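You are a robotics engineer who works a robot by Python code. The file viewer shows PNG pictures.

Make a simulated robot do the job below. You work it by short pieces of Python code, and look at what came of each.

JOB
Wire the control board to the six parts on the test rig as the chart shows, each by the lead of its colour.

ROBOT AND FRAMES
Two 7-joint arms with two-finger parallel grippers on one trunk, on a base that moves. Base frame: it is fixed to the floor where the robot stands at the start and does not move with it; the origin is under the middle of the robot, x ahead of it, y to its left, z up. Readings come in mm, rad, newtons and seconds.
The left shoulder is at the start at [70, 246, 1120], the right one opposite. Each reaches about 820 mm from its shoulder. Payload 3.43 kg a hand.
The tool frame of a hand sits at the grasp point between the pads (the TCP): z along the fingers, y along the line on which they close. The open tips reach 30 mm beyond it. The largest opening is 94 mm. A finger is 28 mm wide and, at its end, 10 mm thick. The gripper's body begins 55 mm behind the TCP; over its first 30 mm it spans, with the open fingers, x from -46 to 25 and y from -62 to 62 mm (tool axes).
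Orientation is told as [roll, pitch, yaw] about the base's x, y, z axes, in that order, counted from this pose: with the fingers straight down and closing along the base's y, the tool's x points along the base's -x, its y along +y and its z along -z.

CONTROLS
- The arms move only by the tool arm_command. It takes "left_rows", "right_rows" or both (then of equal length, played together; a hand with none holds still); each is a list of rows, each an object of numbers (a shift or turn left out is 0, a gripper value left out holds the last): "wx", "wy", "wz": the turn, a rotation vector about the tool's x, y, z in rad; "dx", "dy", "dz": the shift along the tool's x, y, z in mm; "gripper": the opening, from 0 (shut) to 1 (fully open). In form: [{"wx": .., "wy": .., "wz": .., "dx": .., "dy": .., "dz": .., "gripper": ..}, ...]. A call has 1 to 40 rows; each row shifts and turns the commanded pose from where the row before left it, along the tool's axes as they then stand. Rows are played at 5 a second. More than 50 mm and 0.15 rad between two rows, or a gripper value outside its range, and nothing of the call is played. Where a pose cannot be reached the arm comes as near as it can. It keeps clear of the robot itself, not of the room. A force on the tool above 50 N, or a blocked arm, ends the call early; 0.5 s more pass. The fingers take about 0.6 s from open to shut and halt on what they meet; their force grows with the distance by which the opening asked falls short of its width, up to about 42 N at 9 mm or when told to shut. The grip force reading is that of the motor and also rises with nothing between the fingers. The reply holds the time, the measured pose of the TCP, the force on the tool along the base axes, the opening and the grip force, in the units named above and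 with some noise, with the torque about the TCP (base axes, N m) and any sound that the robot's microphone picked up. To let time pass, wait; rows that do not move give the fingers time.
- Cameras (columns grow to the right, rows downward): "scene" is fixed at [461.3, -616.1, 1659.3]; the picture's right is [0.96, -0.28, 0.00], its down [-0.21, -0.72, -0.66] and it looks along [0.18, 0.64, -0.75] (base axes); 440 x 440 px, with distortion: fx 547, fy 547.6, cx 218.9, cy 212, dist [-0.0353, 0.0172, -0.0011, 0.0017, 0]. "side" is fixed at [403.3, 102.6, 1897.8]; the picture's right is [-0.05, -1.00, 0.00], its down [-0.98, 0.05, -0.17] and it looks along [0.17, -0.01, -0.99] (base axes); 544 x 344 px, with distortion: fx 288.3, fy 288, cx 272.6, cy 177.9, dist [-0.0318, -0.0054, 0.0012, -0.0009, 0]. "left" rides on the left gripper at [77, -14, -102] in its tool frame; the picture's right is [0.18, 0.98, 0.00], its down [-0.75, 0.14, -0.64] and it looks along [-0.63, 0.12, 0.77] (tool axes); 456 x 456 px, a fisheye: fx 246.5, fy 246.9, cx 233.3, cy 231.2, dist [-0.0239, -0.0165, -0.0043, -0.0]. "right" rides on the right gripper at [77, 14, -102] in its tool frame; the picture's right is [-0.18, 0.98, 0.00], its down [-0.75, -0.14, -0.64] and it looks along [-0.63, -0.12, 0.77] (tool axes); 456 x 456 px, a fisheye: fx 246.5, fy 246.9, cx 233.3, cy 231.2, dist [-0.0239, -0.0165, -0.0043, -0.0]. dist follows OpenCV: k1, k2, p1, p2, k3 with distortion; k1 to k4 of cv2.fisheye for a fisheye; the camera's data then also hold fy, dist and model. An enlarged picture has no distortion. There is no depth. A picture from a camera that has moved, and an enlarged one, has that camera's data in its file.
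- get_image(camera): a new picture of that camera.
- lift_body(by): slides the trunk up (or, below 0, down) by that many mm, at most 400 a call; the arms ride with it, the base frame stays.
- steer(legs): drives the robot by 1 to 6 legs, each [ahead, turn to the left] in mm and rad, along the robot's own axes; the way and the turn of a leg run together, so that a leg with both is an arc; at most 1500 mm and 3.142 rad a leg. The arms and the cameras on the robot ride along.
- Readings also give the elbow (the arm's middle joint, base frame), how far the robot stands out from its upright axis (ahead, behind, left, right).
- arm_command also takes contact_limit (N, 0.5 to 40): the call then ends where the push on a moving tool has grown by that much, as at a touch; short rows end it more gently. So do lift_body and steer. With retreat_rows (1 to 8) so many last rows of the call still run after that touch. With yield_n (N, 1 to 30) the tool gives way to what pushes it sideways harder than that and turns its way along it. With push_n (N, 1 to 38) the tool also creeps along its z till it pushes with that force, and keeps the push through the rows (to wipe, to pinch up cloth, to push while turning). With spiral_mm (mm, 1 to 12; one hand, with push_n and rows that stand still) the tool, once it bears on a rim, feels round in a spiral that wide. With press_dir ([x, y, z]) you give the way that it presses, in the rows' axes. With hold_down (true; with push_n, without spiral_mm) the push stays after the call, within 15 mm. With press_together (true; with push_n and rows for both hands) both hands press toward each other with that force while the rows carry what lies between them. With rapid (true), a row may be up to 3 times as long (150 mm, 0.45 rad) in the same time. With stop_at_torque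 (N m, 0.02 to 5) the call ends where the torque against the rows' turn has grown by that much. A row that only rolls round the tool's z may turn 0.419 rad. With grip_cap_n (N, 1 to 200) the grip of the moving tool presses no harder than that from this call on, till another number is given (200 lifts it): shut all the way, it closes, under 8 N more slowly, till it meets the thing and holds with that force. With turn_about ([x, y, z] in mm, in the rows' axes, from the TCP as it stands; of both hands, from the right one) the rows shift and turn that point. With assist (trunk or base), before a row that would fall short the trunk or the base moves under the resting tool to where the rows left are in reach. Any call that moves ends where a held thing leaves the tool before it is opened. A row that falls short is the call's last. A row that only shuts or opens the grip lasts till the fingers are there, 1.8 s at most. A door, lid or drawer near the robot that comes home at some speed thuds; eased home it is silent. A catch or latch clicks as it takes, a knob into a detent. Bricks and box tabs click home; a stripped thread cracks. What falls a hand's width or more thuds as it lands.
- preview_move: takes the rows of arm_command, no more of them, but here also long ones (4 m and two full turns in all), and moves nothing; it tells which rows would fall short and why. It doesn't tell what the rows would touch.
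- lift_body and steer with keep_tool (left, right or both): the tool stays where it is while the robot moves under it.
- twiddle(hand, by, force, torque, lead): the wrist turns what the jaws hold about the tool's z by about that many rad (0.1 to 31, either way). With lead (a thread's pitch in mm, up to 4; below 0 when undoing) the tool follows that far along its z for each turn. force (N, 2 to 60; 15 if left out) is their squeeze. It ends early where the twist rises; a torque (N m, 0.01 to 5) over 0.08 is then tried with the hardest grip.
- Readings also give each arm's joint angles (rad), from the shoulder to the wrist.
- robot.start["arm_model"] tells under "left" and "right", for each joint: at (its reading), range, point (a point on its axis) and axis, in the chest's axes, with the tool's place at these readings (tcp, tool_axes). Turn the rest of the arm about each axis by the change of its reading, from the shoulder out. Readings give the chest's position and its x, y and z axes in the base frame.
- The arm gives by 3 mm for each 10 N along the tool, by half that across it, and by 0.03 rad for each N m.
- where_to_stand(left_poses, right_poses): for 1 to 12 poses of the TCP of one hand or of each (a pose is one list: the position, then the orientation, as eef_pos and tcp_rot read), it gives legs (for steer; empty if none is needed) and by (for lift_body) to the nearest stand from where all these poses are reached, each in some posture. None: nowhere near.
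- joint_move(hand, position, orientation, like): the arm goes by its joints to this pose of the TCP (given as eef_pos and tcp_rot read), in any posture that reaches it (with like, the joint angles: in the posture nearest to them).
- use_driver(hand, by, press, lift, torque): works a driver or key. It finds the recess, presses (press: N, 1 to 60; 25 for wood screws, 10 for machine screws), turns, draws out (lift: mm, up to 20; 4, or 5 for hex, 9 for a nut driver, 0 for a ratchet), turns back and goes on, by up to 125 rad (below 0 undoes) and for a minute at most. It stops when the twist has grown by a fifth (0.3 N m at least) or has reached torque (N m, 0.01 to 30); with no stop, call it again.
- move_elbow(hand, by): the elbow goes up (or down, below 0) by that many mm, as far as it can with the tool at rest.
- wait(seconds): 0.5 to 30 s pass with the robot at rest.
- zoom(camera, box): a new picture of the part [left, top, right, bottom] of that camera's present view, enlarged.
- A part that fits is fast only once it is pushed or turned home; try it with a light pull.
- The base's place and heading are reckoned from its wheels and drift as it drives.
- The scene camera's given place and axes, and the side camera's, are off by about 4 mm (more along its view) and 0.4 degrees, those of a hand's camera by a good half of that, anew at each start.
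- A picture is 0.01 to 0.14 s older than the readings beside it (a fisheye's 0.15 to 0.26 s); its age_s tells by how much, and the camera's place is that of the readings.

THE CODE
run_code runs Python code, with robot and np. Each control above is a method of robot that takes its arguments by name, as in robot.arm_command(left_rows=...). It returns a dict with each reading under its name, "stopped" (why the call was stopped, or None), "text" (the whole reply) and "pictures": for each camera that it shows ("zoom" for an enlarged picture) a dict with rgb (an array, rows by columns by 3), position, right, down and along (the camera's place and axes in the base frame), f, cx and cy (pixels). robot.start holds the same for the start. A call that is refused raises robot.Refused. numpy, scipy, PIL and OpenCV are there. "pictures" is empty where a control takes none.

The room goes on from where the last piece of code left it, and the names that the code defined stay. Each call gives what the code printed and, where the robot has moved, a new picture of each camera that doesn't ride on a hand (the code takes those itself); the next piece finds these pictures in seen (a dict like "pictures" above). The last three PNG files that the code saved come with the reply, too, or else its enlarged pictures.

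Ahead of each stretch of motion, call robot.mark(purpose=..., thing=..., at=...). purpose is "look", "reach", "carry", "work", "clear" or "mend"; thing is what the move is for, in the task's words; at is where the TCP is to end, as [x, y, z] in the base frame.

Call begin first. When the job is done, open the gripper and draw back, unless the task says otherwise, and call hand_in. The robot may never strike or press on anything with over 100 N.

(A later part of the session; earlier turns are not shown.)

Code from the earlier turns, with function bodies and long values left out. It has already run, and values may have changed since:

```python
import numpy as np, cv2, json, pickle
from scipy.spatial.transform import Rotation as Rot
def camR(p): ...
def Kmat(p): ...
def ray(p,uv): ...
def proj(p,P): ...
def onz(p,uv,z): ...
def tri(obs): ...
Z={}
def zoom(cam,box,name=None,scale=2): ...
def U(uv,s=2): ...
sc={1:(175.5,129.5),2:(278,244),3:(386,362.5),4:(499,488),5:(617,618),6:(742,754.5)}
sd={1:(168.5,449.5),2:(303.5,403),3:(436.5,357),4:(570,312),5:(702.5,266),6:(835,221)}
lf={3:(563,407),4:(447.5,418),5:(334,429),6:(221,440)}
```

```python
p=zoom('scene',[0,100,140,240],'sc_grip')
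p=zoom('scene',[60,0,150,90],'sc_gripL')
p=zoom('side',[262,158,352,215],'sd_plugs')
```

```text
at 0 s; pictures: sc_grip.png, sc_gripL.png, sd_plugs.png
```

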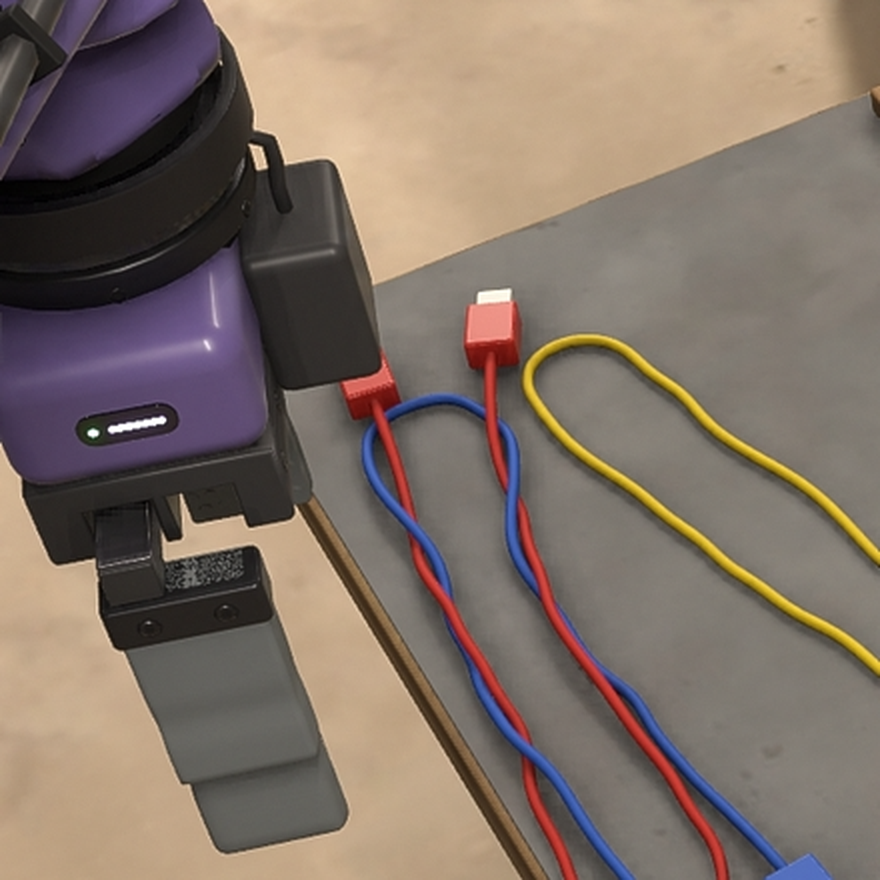

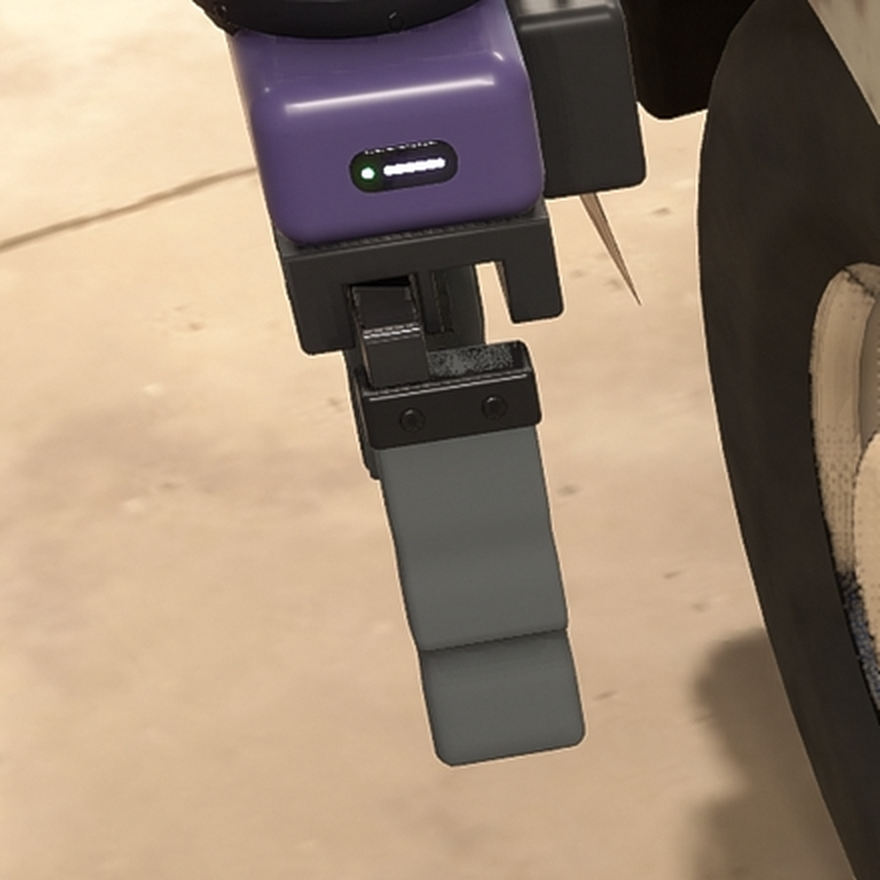

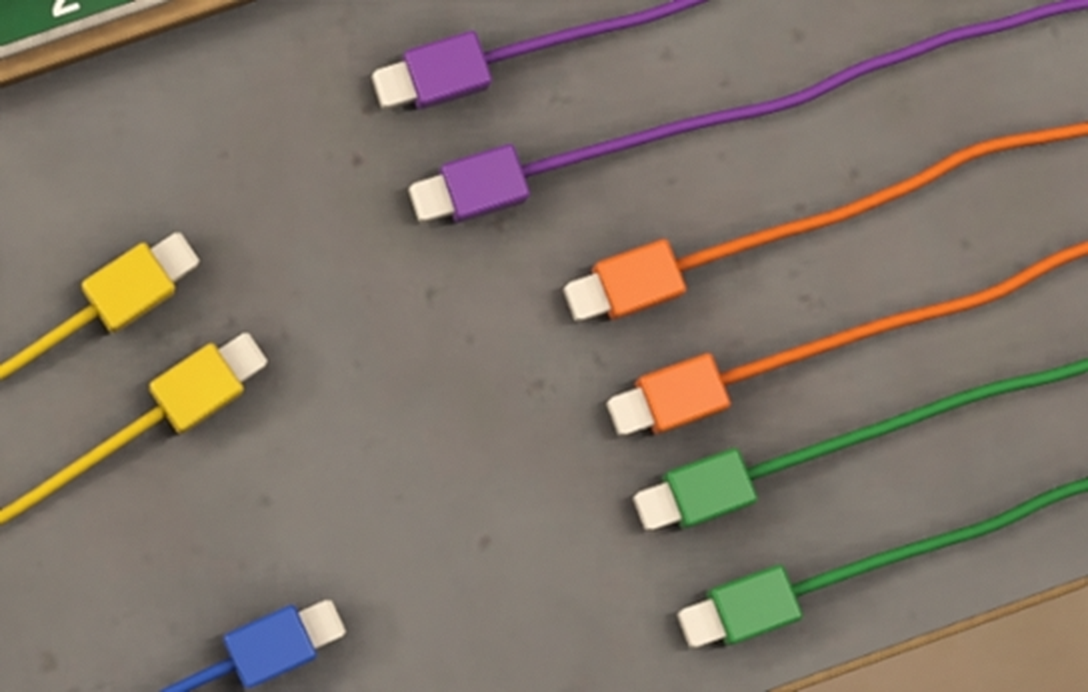

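```python
p=zoom('right',[200,130,330,280],'r_plugs')
p=zoom('scene',[130,230,240,340],'sc_plugs')
p=zoom('right',[370,80,456,240],'r_far')
```

```text
at 0 s; pictures: r_plugs.png, sc_plugs.png, r_far.png
```

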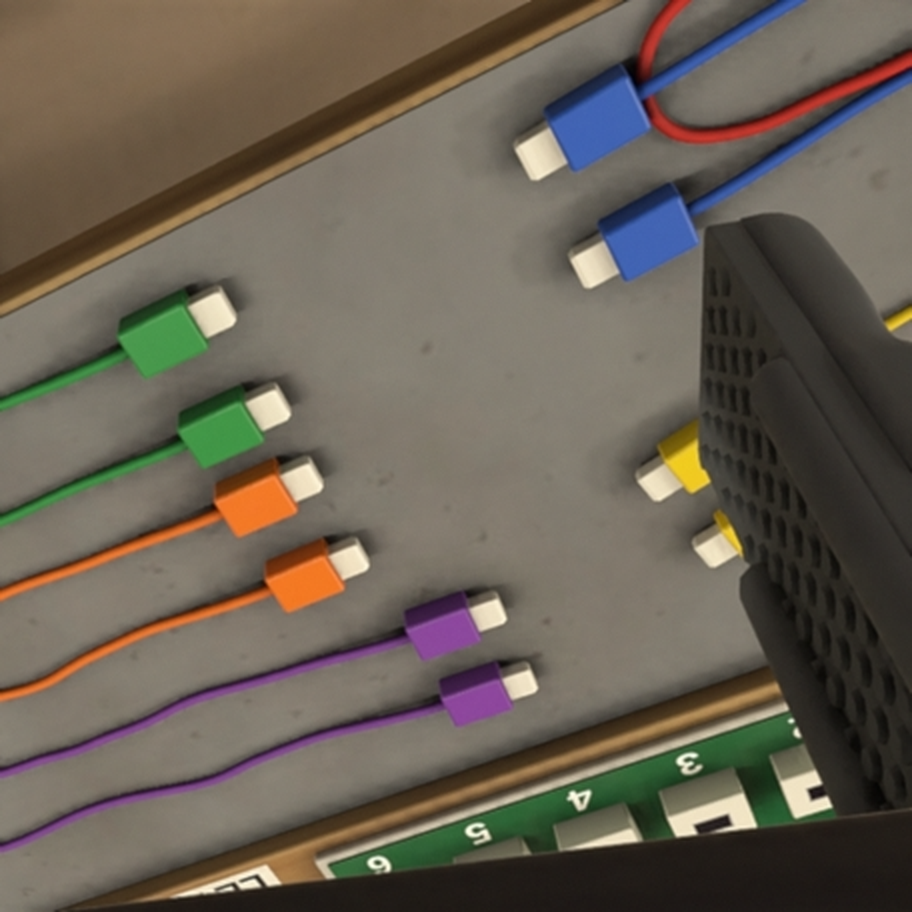

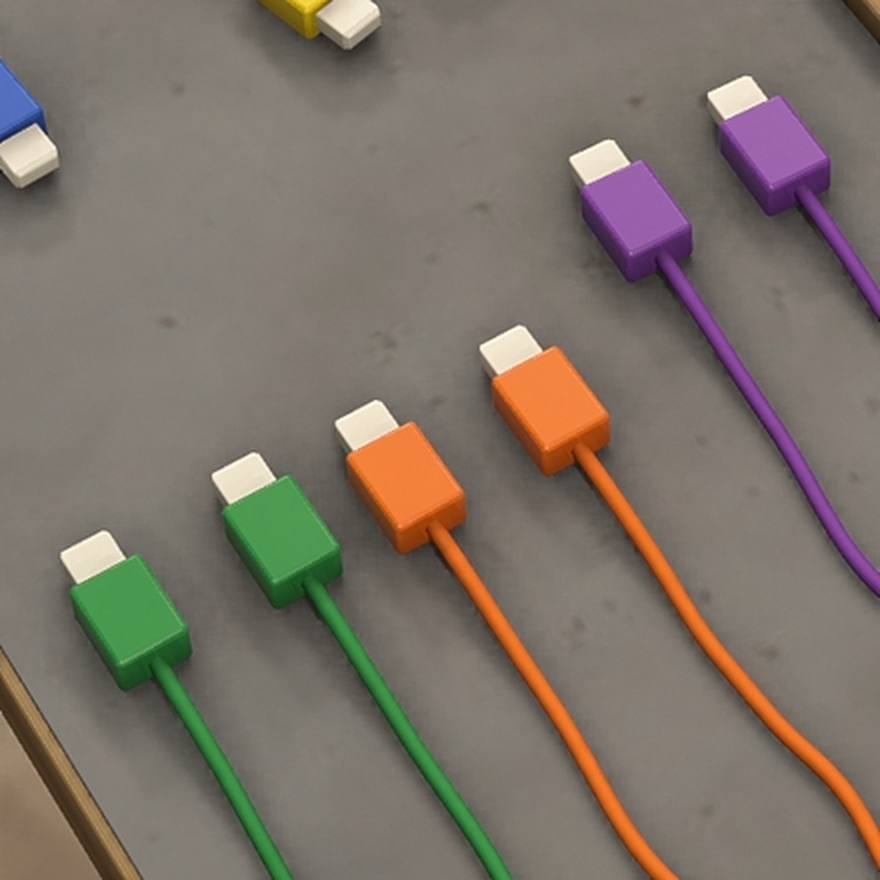

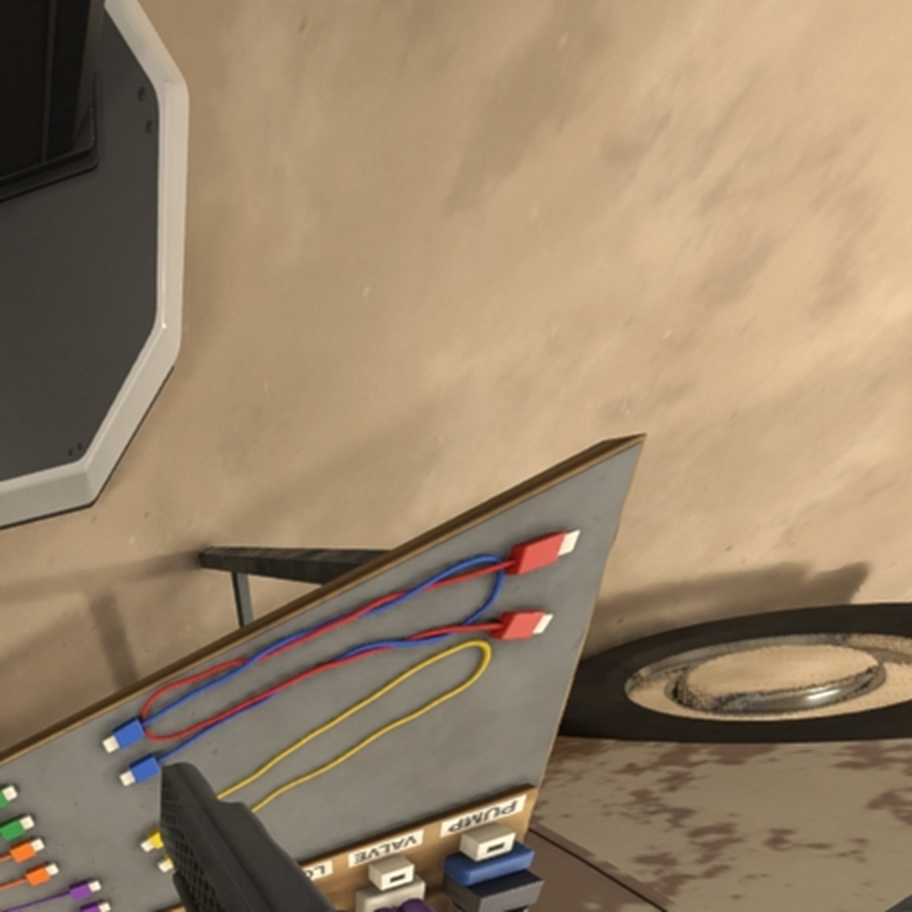

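```python
from scipy.optimize import least_squares
obs=[]
def add(img,d):
    for k,v in d.items(): obs.append((img,k,U(v)))
add('sc_ports',{f'p{i}':v for i,v in sc.items()}); add('sd_ports',{f'p{i}':v for i,v in sd.items()}); add('l_ports',{f'p{i}':v for i,v in lf.items()})
add('sc_L',{'PUMP':(206.5,193.5),'VALVE':(387,394),'LOCK':(584,611)})
add('sd_L',{'VALVE':(556.5,359.5),'LOCK':(826,267.5)})
add('l_L',{'PUMP':(708.5,397),'VALVE':(412.5,425),'LOCK':(123,452)})
add('sc_R',{'LEVEL':(175,130),'HEATER':(436.5,417.5),'DISPLAY':(726.5,739.5)})
add('sd_R',{'LEVEL':(348.5,480.5),'HEATER':(603,394),'DISPLAY':(854.5,307.5)})
add('sd_plugs',{'Pa':(446,66),'Pb':(484,180),'Oa':(639,277),'Ob':(683,391),'Ga':(711,487),'Gb':(755,603),'Ya':(128,285),'Yb':(196,386),'Ba':(270,645)})
add('sc_plugs',{'Pa':(775,141),'Pb':(637,207),'Oa':(551,396),'Ob':(406,473),'Ga':(283,529),'Gb':(130,609)})
add('r_plugs',{'Pa':(477,701),'Pb':(443,632),'Oa':(305,580),'Ob':(256,502),'Ga':(221,430),'Gb':(163,337),'Ba':(651,233),'Bb':(599,117)})
add('sc_rb2',{'Ba':(685,551),'Bb':(473,668)})
add('sd_rb',{'Ba':(917,164),'Bb':(965,272),'Ra':(78,402),'Rb':(113,542)})
add('l_rb1',{'Ra':(606,717),'Rb':(607,371)})
add('sc_rb1',{'Ra':(384,132)})
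add('l_rb3',{'Ba':(612,690),'Bb':(532,572),'Gb':(248,628),'Ga':(340,734),'Ob':(398,807),'Oa':(466,885),'Yb':(709,880)})
add('l_ports',{'Pa':(269,181),'Pb':(178,61)})
add('r_far',{'PUMP':(493,847),'VALVE':(394,879),'Ra':(523,626),'Rb':(542,551)})
add('r_plugs',{'p3':(714,823)})
camof=lambda n:{'sc':'scene','sd':'side','l':'left','r':'right'}[n.split('_')[0]]
cams=['scene','side','left','right']
def corr(p,c):
    q=dict(p); R=Rot.from_rotvec(c[3:]).as_matrix()
    q['position']=p['position']+c[:3]
    for k in('right','down','along'): q[k]=R@p[k]
    return q
names=sorted({k for _,k,_ in obs}); plugs=[n for n in names if len(n)==2 and n[0].isupper()]
X0={}
for n in names:
    o=[(Z[i],uv) for i,k,uv in obs if k==n]
    X0[n]=tri(o)[0] if len({camof(i) for i,k,_ in obs if k==n})>1 else onz(o[0][0],o[0][1],842)
def unpack(x):
    C={c:x[6*i:6*i+6]*np.array([1,1,1,.001,.001,.001]) for i,c in enumerate(cams)}
    P={n:x[24+3*i:27+3*i] for i,n in enumerate(names)}
    return C,P
def res(x):
    C,P=unpack(x); r=[]
    for i,k,uv in obs:
        q=corr(Z[i],C[camof(i)]); r+=list((proj(q,P[k])-uv)/0.8)
    for c in cams:
        s=(3,5e-3) if c in('scene','side') else (1.6,3e-3)
        r+=list(C[c][:3]/s[0])+list(C[c][3:]/s[1])
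    zp=np.array([P[n][2] for n in plugs]); r+=list((zp-zp.mean())/0.2)
    zp=np.array([P[f'p{i}'][2] for i in range(1,7)]); r+=list((zp-zp.mean())/0.1)
    zp=np.array([P[n][2] for n in names if len(n)>2]); r+=list((zp-zp.mean())/0.1)
    return np.array(r)
s=least_squares(res,np.r_[np.zeros(24),np.concatenate([X0[n] for n in names])],loss='soft_l1')
C,P=unpack(s.x)
for c in cams: print(c,C[c][:3],np.degrees(C[c][3:]))
for n in names: print(n,P[n])
r=res(s.x)[:2*len(obs)].reshape(-1,2)*0.8
print([(o[0],o[1],e.round(1)) for o,e in zip(obs,r) if np.linalg.norm(e)>1.2], np.sqrt((r**2).mean()))
```

```text
scene [-0.46  0.68  2.14] [-0.41  0.53  0.07]
side [ 4.61 -1.1   0.1 ] [-0.2  -0.02 -0.01]
left [-2.74 -0.01 -2.02] [ 0.42 -0.25 -0.17]
right [0.92 0.12 0.82] [0.05 0.04 0.04]
Ba [464.92  51.84 832.27]
Bb [427.84  37.51 832.38]
DISPLAY [ 814.41 -300.68  854.67]
Ga [507.02 -86.52 832.33]
Gb [470.66 -97.33 832.39]
HEATER [ 789.46 -216.98  854.69]
LEVEL [ 764.38 -133.56  854.68]
LOCK [654.7  232.22 854.69]
Oa [573.21 -69.13 832.32]
Ob [536.83 -80.12 832.37]
PUMP [605.07 399.1  854.67]
Pa [642.78 -13.93 832.39]
Pb [605.82 -23.58 832.42]
Ra [399.52 337.37 832.41]
Rb [353.58 325.93 832.35]
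VALVE [629.79 315.7  854.67]
Ya [578.04  89.84 832.36]
Yb [545.36  70.13 832.38]
p1 [677.92 155.03 854.54]
p2 [690.49 112.77 854.54]
p3 [703.25  70.77 854.55]
p4 [715.8   28.54 854.52]
p5 [728.52 -13.47 854.51]
p6 [741.32 -55.73 854.51]
[('sd_plugs', 'Pb', array([1.3, 0.1])), ('l_rb3', 'Bb', array([ 0.6, -1.3])), ('l_rb3', 'Gb', array([ 0.9, -0.9])), ('l_ports', 'Pb', array([1.2, 0.7])), ('r_far', 'PUMP', array([ 1.2, -0.1])), ('r_far', 'VALVE', array([ 1.7, -0.8]))] 0.4639370522826114
at 0 s; pictures: none, as the robot has not moved
```

```python
CZ=lambda n: corr(Z[n],C[camof(n)])
a=P['DISPLAY']-P['PUMP']; TH=np.arctan2(a[0],-a[1]); print('rig yaw',np.degrees(TH),np.linalg.norm(a))
eu=np.array([np.cos(TH),np.sin(TH),0]); ev=np.array([-np.sin(TH),np.cos(TH),0]); ez=np.array([0,0,1.])
def uv_(X): X=np.array(X); return np.stack([X@eu,X@ev,X[...,2]],-1)
for n in names: print(n,uv_(P[n]))
def show(img,pts,z):
    X=onz(CZ(img),U(pts),z); print(uv_(X)); print('edges',np.linalg.norm(X-np.roll(X,1,0),axis=1)); return X
print('plug top'); X=show('l_rb1',[(548,296),(675,302),(665,446),(541,440)],832.4)
X=show('sc_rb2',[(604,531),(690,485),(763,570),(675,618)],832.4)
print('socket top'); X=show('sc_ports',[(654,733),(744,687),(829,779),(738,828)],854.6)
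print('hole'); X=show('sc_ports',[(706,741),(742,723),(779,767),(743,787)],854.6)
X=show('sc_R',[(688,721),(720,701),(768,757),(736,778)],854.6)
def vert(img,top,bot,z):
    q=CZ(img); T=onz(q,U(top),z); d=ray(q,U(bot)); t=((T-q['position'])[:2]@d[:2])/(d[:2]@d[:2]); return (q['position']+t*d)[2]
print('plug bottom',vert('sc_rb2',(675,618),(680,660),832.4),vert('sc_plugs',(773,186),(768,216),832.4),vert('sc_plugs',(117,660),(123,692),832.4))
print('socket bottom',vert('sc_ports',(738,828),(735,868),854.6),vert('sc_R',(176,205),(168,254),854.6))
print('tongue'); X=show('l_rb1',[(672,329),(731,333),(721,431),(665,428)],829.4)
X=show('sc_rb2',[(692,626),(754,589),(788,631),(726,665)],829.4)
print('pump blue',tri([(CZ('sc_L'),U((318,210))),(CZ('l_L'),U((616,462)))]))
print('pump dark',tri([(CZ('sc_L'),U((393,100))),(CZ('l_L'),U((634,563)))]))
print('valve cyl',tri([(CZ('sc_L'),U((619,252))),(CZ('l_L'),U((388,625)))]))
print('heater',tri([(CZ('sc_R'),U((592,497))),(CZ('sd_R'),U((678,318)))]))
print('table corner',uv_(onz(CZ('l_rb1'),U((908,5)),820)), uv_(onz(CZ('sd_plugs'),U((1087,575)),820)),'rig corner',uv_(onz(CZ('l_L'),U((853,219)),830)),uv_(onz(CZ('sd_R'),U((1000,402)),830)))
```

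```text
rig yaw 16.654839681528628 730.4142219772899
Ba [460.27 -83.59 832.27]
Bb [420.64 -86.69 832.38]
DISPLAY [ 694.07 -521.48  854.67]
Ga [ 460.96 -228.21  832.33]
Gb [ 423.02 -228.14  832.39]
HEATER [ 694.15 -434.14  854.69]
LEVEL [ 694.04 -347.03  854.68]
LOCK [693.79  34.84 854.69]
Oa [ 529.35 -230.51  832.32]
Ob [ 491.34 -230.62  832.37]
PUMP [694.07 208.94 854.67]
Pa [ 611.82 -197.57  832.39]
Pb [ 573.65 -196.23  832.42]
Ra [479.45 208.71 832.41]
Rb [432.16 210.91 832.35]
VALVE [693.86 121.96 854.67]
Ya [579.53 -79.6  832.36]
Yb [542.59 -89.12 832.38]
p1 [693.91 -45.77 854.54]
p2 [693.85 -89.86 854.54]
p3 [ 694.03 -133.75  854.55]
p4 [ 693.95 -177.81  854.52]
p5 [ 694.09 -221.71  854.51]
p6 [ 694.25 -265.86  854.51]
plug top
[[422.37 200.61 832.4 ]
 [425.5  223.6  832.4 ]
 [442.68 221.61 832.4 ]
 [439.41 198.02 832.4 ]]
edges [17.23 23.2  17.3  23.81]
[[450.92 -72.72 832.4 ]
 [467.18 -71.74 832.4 ]
 [469.28 -94.29 832.4 ]
 [452.73 -95.31 832.4 ]]
edges [22.67 16.3  22.64 16.59]
socket top
[[ 682.01 -251.28  854.6 ]
 [ 705.4  -251.75  854.6 ]
 [ 705.51 -280.98  854.6 ]
 [ 681.84 -280.81  854.6 ]]
edges [29.52 23.39 29.23 23.67]
hole
[[ 689.94 -258.96  854.6 ]
 [ 699.2  -259.25  854.6 ]
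 [ 698.65 -272.79  854.6 ]
 [ 689.15 -272.87  854.6 ]]
edges [13.94  9.26 13.55  9.5 ]
[[ 690.33 -514.34  854.6 ]
 [ 698.8  -514.6   854.6 ]
 [ 698.29 -528.77  854.6 ]
 [ 689.76 -528.62  854.6 ]]
edges [14.3   8.47 14.18  8.54]
plug bottom 821.2285307665595 820.4293273893018 818.8472799684166
socket bottom 840.6519833202632 835.0716868567494
tongue
[[428.   223.41 829.4 ]
 [429.64 234.33 829.4 ]
 [441.47 232.71 829.4 ]
 [439.94 222.   829.4 ]]
edges [12.03 11.03 11.94 10.82]
[[ 455.01  -96.04  829.4 ]
 [ 466.99  -94.74  829.4 ]
 [ 467.74 -105.51  829.4 ]
 [ 456.1  -106.21  829.4 ]]
edges [10.22 12.05 10.8  11.66]
pump blue (array([627.7 , 376.71, 861.37]), [0.1, 0.1])
pump dark (array([649.1 , 386.02, 881.47]), [0.6, 0.6])
valve cyl (array([685.83, 317.17, 881.52]), [0.4, 0.4])
heater (array([ 813.04, -243.43,  855.1 ]), [0.5, 0.5])
table corner [395.14 265.15 820.  ] [ 396.98 -330.54  820.  ] rig corner [655.48 253.71 830.  ] [ 655.  -565.6  830. ]
at 0 s; pictures: none, as the robot has not moved
```

```python
p=zoom('side',[290,220,390,290],'sd_grip')
p=zoom('side',[130,150,240,230],'sd_gripL')
AM=robot.start['arm_model']
def fk(h,q,full=False):
    m=AM[h]; R=np.eye(3); t=np.zeros(3); pts=[];axs=[]
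    for i in range(7):
        a=np.array(m['axis'][i]); a/=np.linalg.norm(a); p=np.array(m['point'][i])
        pw=R@p+t; aw=R@a; pts.append(pw); axs.append(aw)
        Ri=Rot.from_rotvec(aw*(q[i]-m['at'][i])).as_matrix()
        R=Ri@R; t=Ri@(t-pw)+pw
    T=R@np.array(m['tcp'])+t; Rt=R@np.array(m['tool_axes']).T
    return (T,Rt,np.array(pts),np.array(axs)) if full else (T,Rt)
R0=np.diag([-1.,1,-1])
def rpy2R(r): return Rot.from_euler('xyz',r).as_matrix()@R0
def R2rpy(R): return Rot.from_matrix(R@R0.T).as_euler('xyz')
def toolR(yaw,lean):  # fingers lean by `lean` from straight down toward heading `yaw`; camera behind
    return Rot.from_euler('ZY',[yaw,-lean]).as_matrix()@R0
print(toolR(0,np.radians(30)))
for h in('left','right'): print(fk(h,robot.start[h+'_joint angles']))
# finger outline from scene picture, on plane y = outer face
q=CZ('sc_grip')
def ony(q,uv,y): d=ray(q,uv); return q['position']+d*((y-q['position'][1])/d[1])
T=np.array(robot.start['right_eef_pos'])
for uv,y in [((222,852),-57),((348,822),-57),((190,785),-62),((320,755),-62),((285,390),-25),((383,372),-25),((245,262),-25),((355,245),-25),((55,565),-55),((295,518),-55)]:
    print(uv, ony(q,U(uv),T[1]+y)-T)
```

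```text
[[-0.87  0.    0.5 ]
 [ 0.    1.    0.  ]
 [-0.5   0.   -0.87]]
(array([500.87, 327.34, -37.74]), array([[-1.,  0.,  0.],
       [ 0.,  1.,  0.],
       [-0.,  0., -1.]]))
(array([355.21, -46.58, -12.12]), array([[-1., -0., -0.],
       [-0.,  1., -0.],
       [ 0., -0., -1.]]))
(222, 852) [-13.71 -57.   -26.18]
(348, 822) [ 13.55 -57.   -25.28]
(190, 785) [-13.25 -62.     2.42]
(320, 755) [ 13.86 -62.     3.16]
(285, 390) [ 26.2 -25.   72.4]
(383, 372) [ 45.87 -25.    72.15]
(245, 262) [ 26.92 -25.   106.88]
(355, 245) [ 48.   -25.   106.02]
(55, 565) [-22.24 -55.    65.55]
(295, 518) [ 24.25 -55.    65.29]
at 0 s; pictures: sd_grip.png, sd_gripL.png
```

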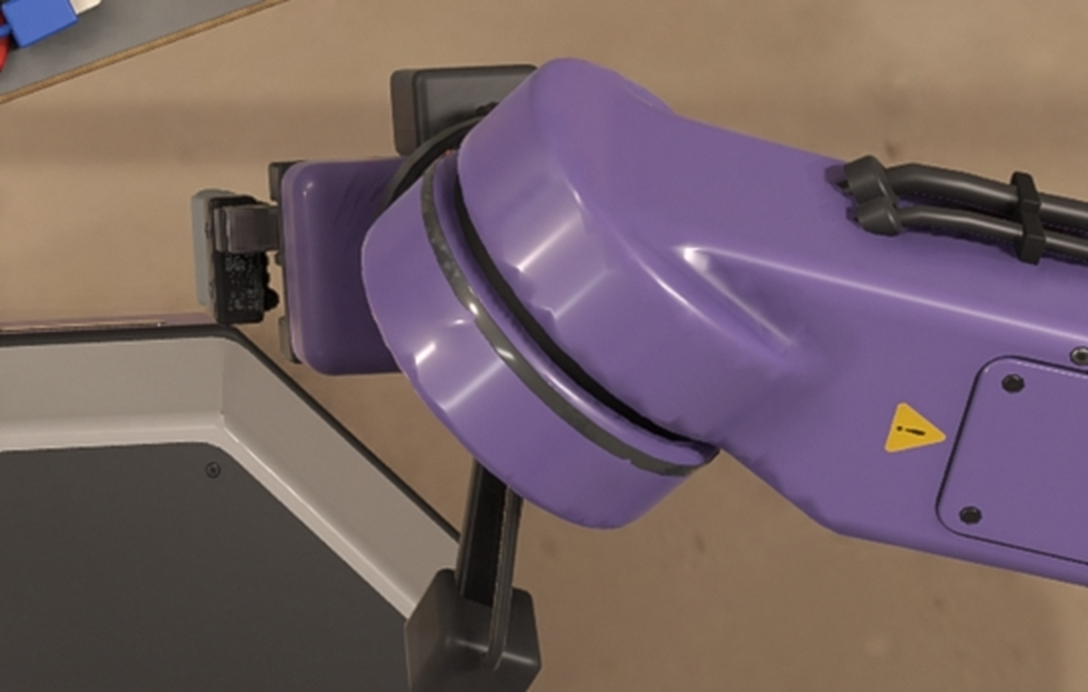

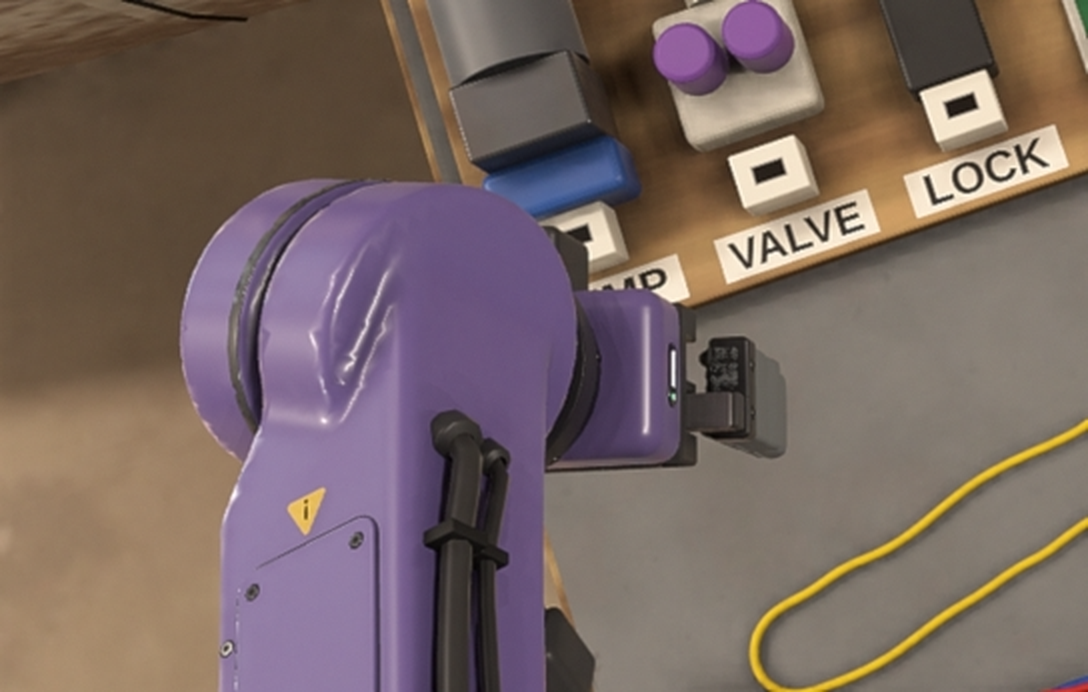

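```python
S0={c:corr(robot.start['pictures'][c],C[c]) for c in cams}
# base outline and legs
print('base', [tri([(S0['side'],a),(S0['right'],U(b))]) for a,b in [((274,254),(533,103)),((308,253),(432,117)),((248,279),(591,33)),((335,279),(343,73))]])
print('left leg foot',tri([(S0['scene'],(120,328)),(S0['right'],U((637,148)))]), uv_(onz(S0['scene'],(120,328),0)), onz(S0['scene'],(120,328),0))
print('right leg foot',uv_(onz(S0['right'],U((352,277)),0)))
print('chest front',[onz(S0['side'],(305,318),z) for z in(1150,1200,1250)])
p=zoom('right',[100,0,456,200],'r_under',2)
p=zoom('side',[180,220,420,344],'sd_base',2)
```

```text
base [(array([256.59,  96.31, 219.79]), [3.8, 3.8]), (array([252.67, -97.63, 204.48]), [2.9, 2.9]), (array([110.26, 247.77, 188.81]), [15.5, 15.5]), (array([ 115.34, -230.17,  265.64]), [0.7, 0.7])]
left leg foot (array([379.15, 362.74,   1.23]), [1.3, 1.3]) [466.06 239.18   0.  ] [377.95 362.72   0.  ]
right leg foot [ 468.34 -553.32    0.  ]
chest front [array([ 185.55,   30.06, 1150.  ]), array([ 200.42,   34.83, 1200.  ]), array([ 215.28,   39.61, 1250.  ])]
at 0 s; pictures: r_under.png, sd_base.png
```

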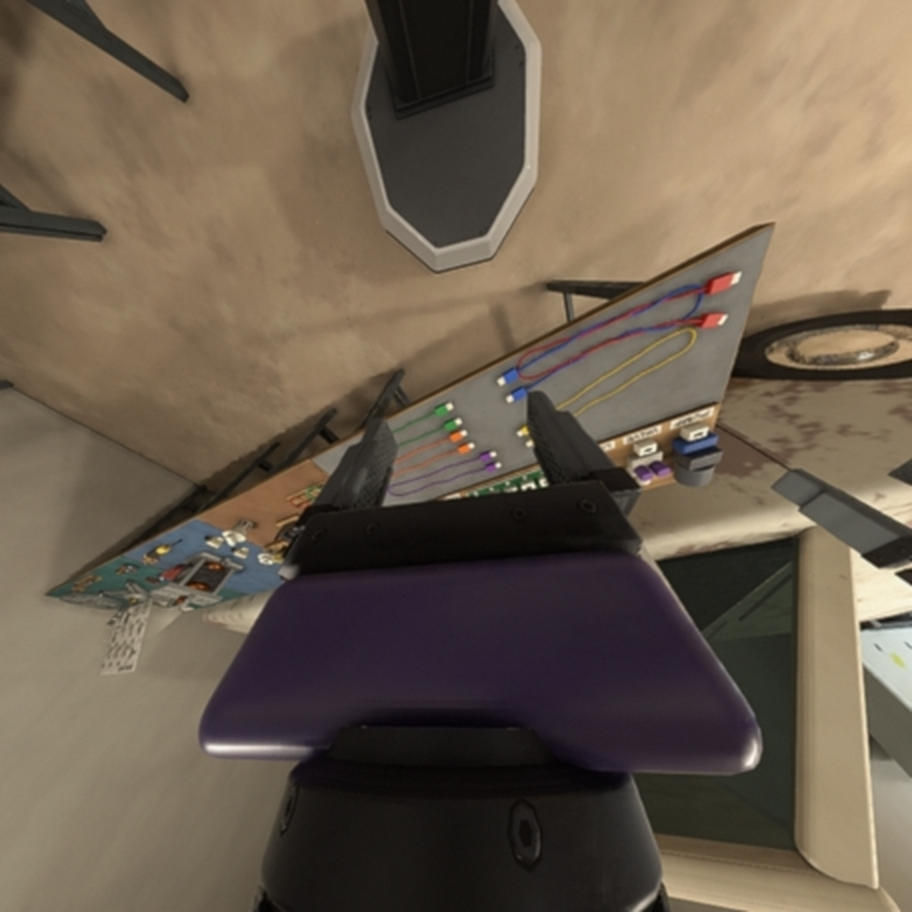

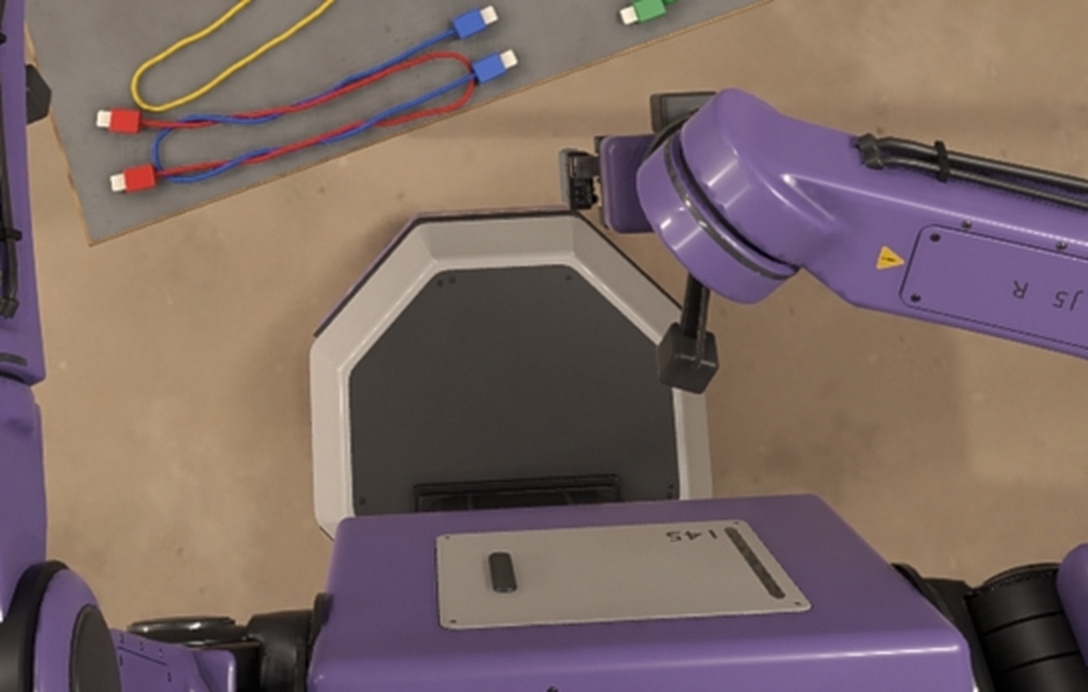

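```python
ZT=820.4; ZS=854.6
def W(u,v,z): return u*eu+v*ev+z*ez
AL=np.radians(58); S_K=-14.0; H_K=1.5
def grasp_pose(front,yaw,al=AL,sk=S_K,hk=H_K,zt=ZT):
    # front: xy of the centre of the body's front face; yaw: heading of the tongue
    a=np.array([np.cos(yaw),np.sin(yaw),0]); R=toolR(yaw,al)
    K=np.array([front[0],front[1],zt+hk])+a*sk
    return K+14*R[:,0]-30*R[:,2],R
def plug_in_tool(al=AL,sk=S_K,hk=H_K):
    T,R=grasp_pose([0,0],0,al,sk,hk)
    return R.T@(np.array([0,0,ZT+6])-T), R.T@np.eye(3)   # columns: axis, width, top normal
def seat_pose(S,pit,yaw=None):
    yaw=TH if yaw is None else yaw
    u=np.array([np.cos(yaw),np.sin(yaw),0]); v=np.array([-np.sin(yaw),np.cos(yaw),0])
    Rp=np.c_[-ez,-v,-u]
    R=Rp@pit[1].T
    return np.array(S)-R@pit[0],R
pit=plug_in_tool(); print(pit)
T,R=seat_pose(P['DISPLAY'],pit); print(T-P['DISPLAY'],np.degrees(R2rpy(R)),R,np.linalg.det(R))
def rows_between(p0,R0_,poses):
    rows=[]
    for p,R in poses:
        d=R0_.T@(p-p0); w=Rot.from_matrix(R0_.T@R).as_rotvec()
        rows.append(dict(dx=float(d[0]),dy=float(d[1]),dz=float(d[2]),wx=float(w[0]),wy=float(w[1]),wz=float(w[2])))
        p0,R0_=p,R
    return rows
print([ (n,np.degrees(R2rpy(grasp_pose(P[n],TH+np.pi/2)[1]))) for n in ['Pa']])
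```

```text
(array([-25.24,   0.  ,  39.49]), array([[-0.53,  0.  , -0.85],
       [ 0.  ,  1.  ,  0.  ],
       [ 0.85,  0.  , -0.53]]))
[ 0.46  0.14 46.86] [   0.     32.   -163.35] [[ 0.81  0.29  0.51]
 [ 0.24 -0.96  0.15]
 [ 0.53  0.   -0.85]] 0.9999999999999998
[('Pa', array([ -0.  , -58.  , 106.65]))]
at 0 s; pictures: none, as the robot has not moved
```

```python
def grasp_pose(front,yaw,al=AL,sk=S_K,hk=H_K,zt=None):
    zt=ZT if zt is None else zt
    a=np.array([np.cos(yaw),np.sin(yaw),0]); R=toolR(yaw+np.pi,-al)
    K=np.array([front[0],front[1],zt+hk])+a*sk
    return K+14*R[:,0]-30*R[:,2],R
pit=plug_in_tool(); print(pit)
T,R=seat_pose(P['DISPLAY'],pit); print(T-P['DISPLAY'],np.degrees(R2rpy(R)),np.linalg.det(R))
YAW={'Pa':90,'Pb':90,'Oa':90,'Ob':90,'Ga':90,'Gb':90,'Ya':-75,'Yb':-75,'Ba':-86,'Bb':-86,'Ra':70,'Rb':82}
def gp(n,al=AL):
    y=TH+np.radians(YAW[n]); return grasp_pose(P[n]+12*np.array([np.cos(y),np.sin(y),0]),y,al)
def seq(pairs):
    out=[]
    for n,s in pairs:
        T,R=gp(n); out+=[(T+60*ez,R),(T,R)]
        T2,R2=seat_pose(P[s],pit); out+=[(T2+40*ez,R2),(T2,R2)]
    return out
def prev(h,poses,base=(0,0,0),dz=0):
    Rb=Rot.from_euler('z',base[2]).as_matrix(); b=np.array([base[0],base[1],dz])
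    ps=[(Rb.T@(p-b),Rb.T@R) for p,R in poses]
    st=robot.start
    rows=rows_between(np.array(st[h+'_eef_pos']),rpy2R(st[h+'_tcp_rot']),ps)
    return robot.preview_move(**{h+'_rows':rows})
for bx in(100,170):
    r=prev('right',seq([('Pa','DISPLAY'),('Pb','p4')]),(bx,0,0)); print(bx,r['text'])
    r=prev('left',seq([('Ya','LOCK'),('Yb','p1')]),(bx,0,0)); print(bx,r['text'])
print(r.keys())
```

```text
(array([-2.76, -0.  , 39.49]), array([[ 0.53, -0.  ,  0.85],
       [-0.  , -1.  , -0.  ],
       [ 0.85, -0.  , -0.53]]))
[-22.29  -6.67  32.02] [  0.   -32.    16.65] 0.9999999999999998
100 right hand would fall short: row 3, 4, 5 (row 3: joint 7 at its end (1 is at the shoulder); short by 53.0 mm and 0.349 rad; another posture of the arm reaches the last pose; with assist the robot looks for a place from which the rows are in reach)
100 every row is in reach
170 every row is in reach
170 left hand would fall short: row 5 (row 5: joint 4 at its end (1 is at the shoulder); short by 21.0 mm and 0.262 rad; another posture of the arm reaches the last pose; with assist the robot looks for a place from which the rows are in reach)
dict_keys(['stopped', 'text', 'left hand would fall short', 'pictures'])
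at 0 s; pictures: scene, side
```

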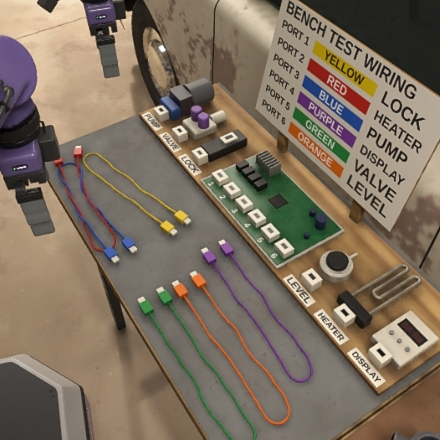

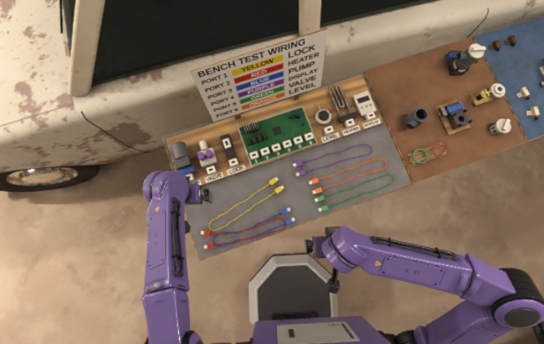

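```python
import re
def short(r):
    t=r['text']
    if 'every row' in t: return 'ok'
    m=re.search(r'fall short: row ([\d, ]+).*?\(row \d+: (.*?)(\(1 is at the shoulder\))?; short by ([\d.]+) mm and ([\d.]+)',t)
    return f'[{m.group(1)}|{m.group(2)[:22]}|{m.group(4)},{m.group(5)}]' if m else t
jobs=[('right',[('Pa','DISPLAY'),('Pb','p4')]),('right',[('Oa','LEVEL'),('Ob','p6')]),('right',[('Ga','p5'),('Gb','VALVE')]),('right',[('Ra','HEATER'),('Rb','p2')]),('left',[('Ya','LOCK'),('Yb','p1')]),('left',[('Ba','PUMP'),('Bb','p3')])]
for base in [(90,0,0),(130,0,0),(170,0,0),(130,10,0.15),(150,20,0.29)]:
  for dz in (0,90):
    print(base,dz,[short(prev(h,seq(j),base,dz)) for h,j in jobs])
```

```text
(90, 0, 0) 0 ['[3, 4, 5 |joint 7 at its end |70.0,0.454]', 'ok', '[7, 8 |joint 2 at its end |69.0,0.314]', 'ok', 'ok', '[5, 6 |joint 4 at its end |49.0,0.262]']
(90, 0, 0) 90 ['[3, 4, 5 |joint 7 at its end |66.0,0.436]', 'ok', '[7, 8 |the arm would meet the|80.0,0.367]', 'ok', 'ok', 'ok']
(130, 0, 0) 0 ['[3, 4 |joint 7 at its end |28.0,0.192]', 'ok', '[7, 8 |joint 2 at its end |55.0,0.262]', 'ok', 'ok', '[1, 2, 5, 6, 7 |joint 4 at its end |40.0,0.244]']
(130, 0, 0) 90 ['ok', 'ok', '[7, 8 |joint 2 at its end |64.0,0.314]', 'ok', 'ok', '[7 |the arm would meet the|71.0,0.559]']
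(170, 0, 0) 0 ['ok', 'ok', '[7, 8 |joint 2 at its end |49.0,0.244]', 'ok', '[5 |joint 4 at its end |21.0,0.262]', '[1, 2, 3, 5, 6, 7 |joint 4 at its end |84.0,0.471]']
(170, 0, 0) 90 ['ok', 'ok', '[7, 8 |the arm would meet the|63.0,0.297]', 'ok', '[7 |the arm would meet the|25.0,0.367]', '[5, 7 |joint 4 at its end |134.0,0.768]']
(130, 10, 0.15) 0 ['[3 |joint 7 at its end |18.0,0.122]', 'ok', 'ok', 'ok', 'ok', '[5, 6, 7, 8 |joint 4 at its end |51.0,0.279]']
(130, 10, 0.15) 90 ['ok', 'ok', '[7, 8 |the arm would meet the|7.0,0.035]', 'ok', 'ok', 'ok']
(150, 20, 0.29) 0 ['[3 |joint 1, 7 at its end |7.0,0.035]', 'ok', 'ok', 'ok', '[7 |the arm would meet the|10.0,0.14]', '[7, 8 |the arm would meet the|173.0,1.344]']
(150, 20, 0.29) 90 ['ok', 'ok', 'ok', 'ok', 'ok', 'ok']
at 0 s; pictures: scene, side
```

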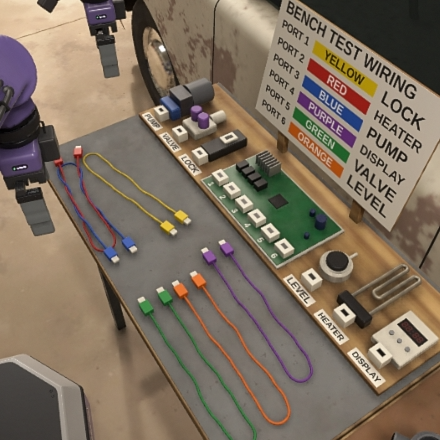

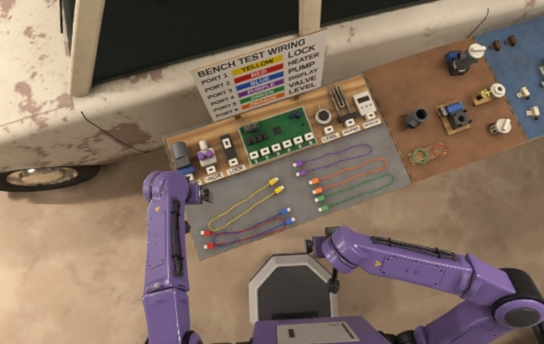

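```python
for base in [(135,15,0.22),(145,18,0.25),(145,20,0.29),(165,22,0.27),(150,-30,0.29)]:
  for dz in (70,110):
    print(base,dz,[short(prev(h,seq(j),base,dz)) for h,j in jobs])
import inspect
print([m for m in dir(robot) if not m.startswith('_')])
```

```text
(135, 15, 0.22) 70 ['ok', 'ok', 'ok', 'ok', 'ok', 'ok']
(135, 15, 0.22) 110 ['ok', 'ok', 'ok', 'ok', '[7 |the arm would meet the|63.0,0.908]', 'ok']
(145, 18, 0.25) 70 ['ok', 'ok', 'ok', 'ok', 'ok', 'ok']
(145, 18, 0.25) 110 ['ok', 'ok', 'ok', 'ok', 'ok', 'ok']
(145, 20, 0.29) 70 ['ok', 'ok', 'ok', 'ok', '[7 |the arm would meet the|19.0,0.279]', 'ok']
(145, 20, 0.29) 110 ['ok', 'ok', 'ok', 'ok', 'ok', 'ok']
(165, 22, 0.27) 70 ['ok', 'ok', 'ok', 'ok', '[7 |the arm would meet the|29.0,0.419]', 'ok']
(165, 22, 0.27) 110 ['ok', 'ok', 'ok', 'ok', '[7 |the arm would meet the|53.0,0.768]', 'ok']
(150, -30, 0.29) 70 ['ok', 'ok', 'ok', 'ok', 'ok', 'ok']
(150, -30, 0.29) 110 ['ok', 'ok', '[8 |the arm would meet the|25.0,0.0]', 'ok', 'ok', 'ok']
['Refused', 'start']
at 0 s; pictures: scene, side
```

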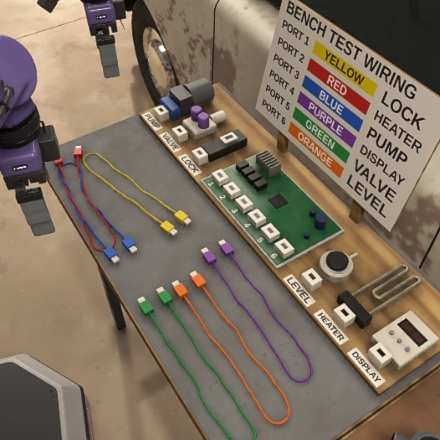

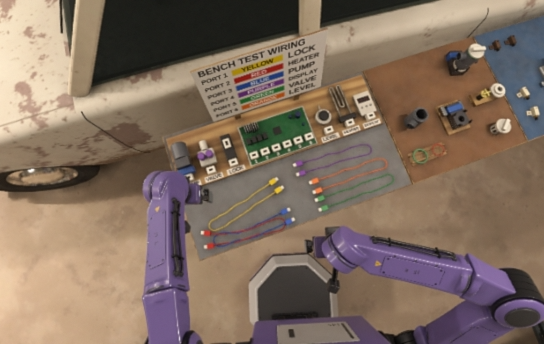

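```python
def brief(r,h=None):
    for hh in ([h] if h else ['left','right']):
        print(hh,'uvz',uv_(r[hh+'_eef_pos']),'rpy',np.degrees(r[hh+'_tcp_rot']).round(1),'F',r[hh+'_wrist_force'],'Tq',r[hh+'_torque'],'gap',r[hh+'_finger_gap'],r[hh+'_finger_force'],'q',r[hh+'_joint angles'])
    print('t',r['time_s'],'stopped',r['stopped'],'chest',r.get('chest position'))
    extra=[l for l in r['text'].split('\n') if not re.match(r'(left_|right_|time_s|trunk travel|robot x|stands out|chest )',l)]
    if extra: print(extra)
robot.mark(purpose='reach',thing='the test rig and the purple lead',at=[500,60,1195])
r=robot.steer(legs=[[145,0.25]]); print(r['robot x, y, heading'])
r=robot.lift_body(by=85); brief(r); LAST=r
```

```text
[139.8, 14.2, 0.246]
left uvz [ 656.24  281.95 1166.  ] rpy [ 0.1  0.  14.2] F [0.1, -0.6, 0.2] Tq [0.0, 0.02, -0.02] gap 93.9 0.1 q [2.815, 0.059, -0.176, 1.672, 0.379, -1.342, 0.192]
right uvz [ 495.68  -85.87 1191.8 ] rpy [-0.1  0.1 14. ] F [0.4, -0.1, -1.1] Tq [-0.01, 0.01, 0.0] gap 93.9 0.1 q [2.447, 0.511, 1.26, 1.99, 1.787, 1.74, -2.37]
t 3.4 stopped None chest [142.0, 18.9, 1204.3]
at 3 s; pictures: scene, side
```

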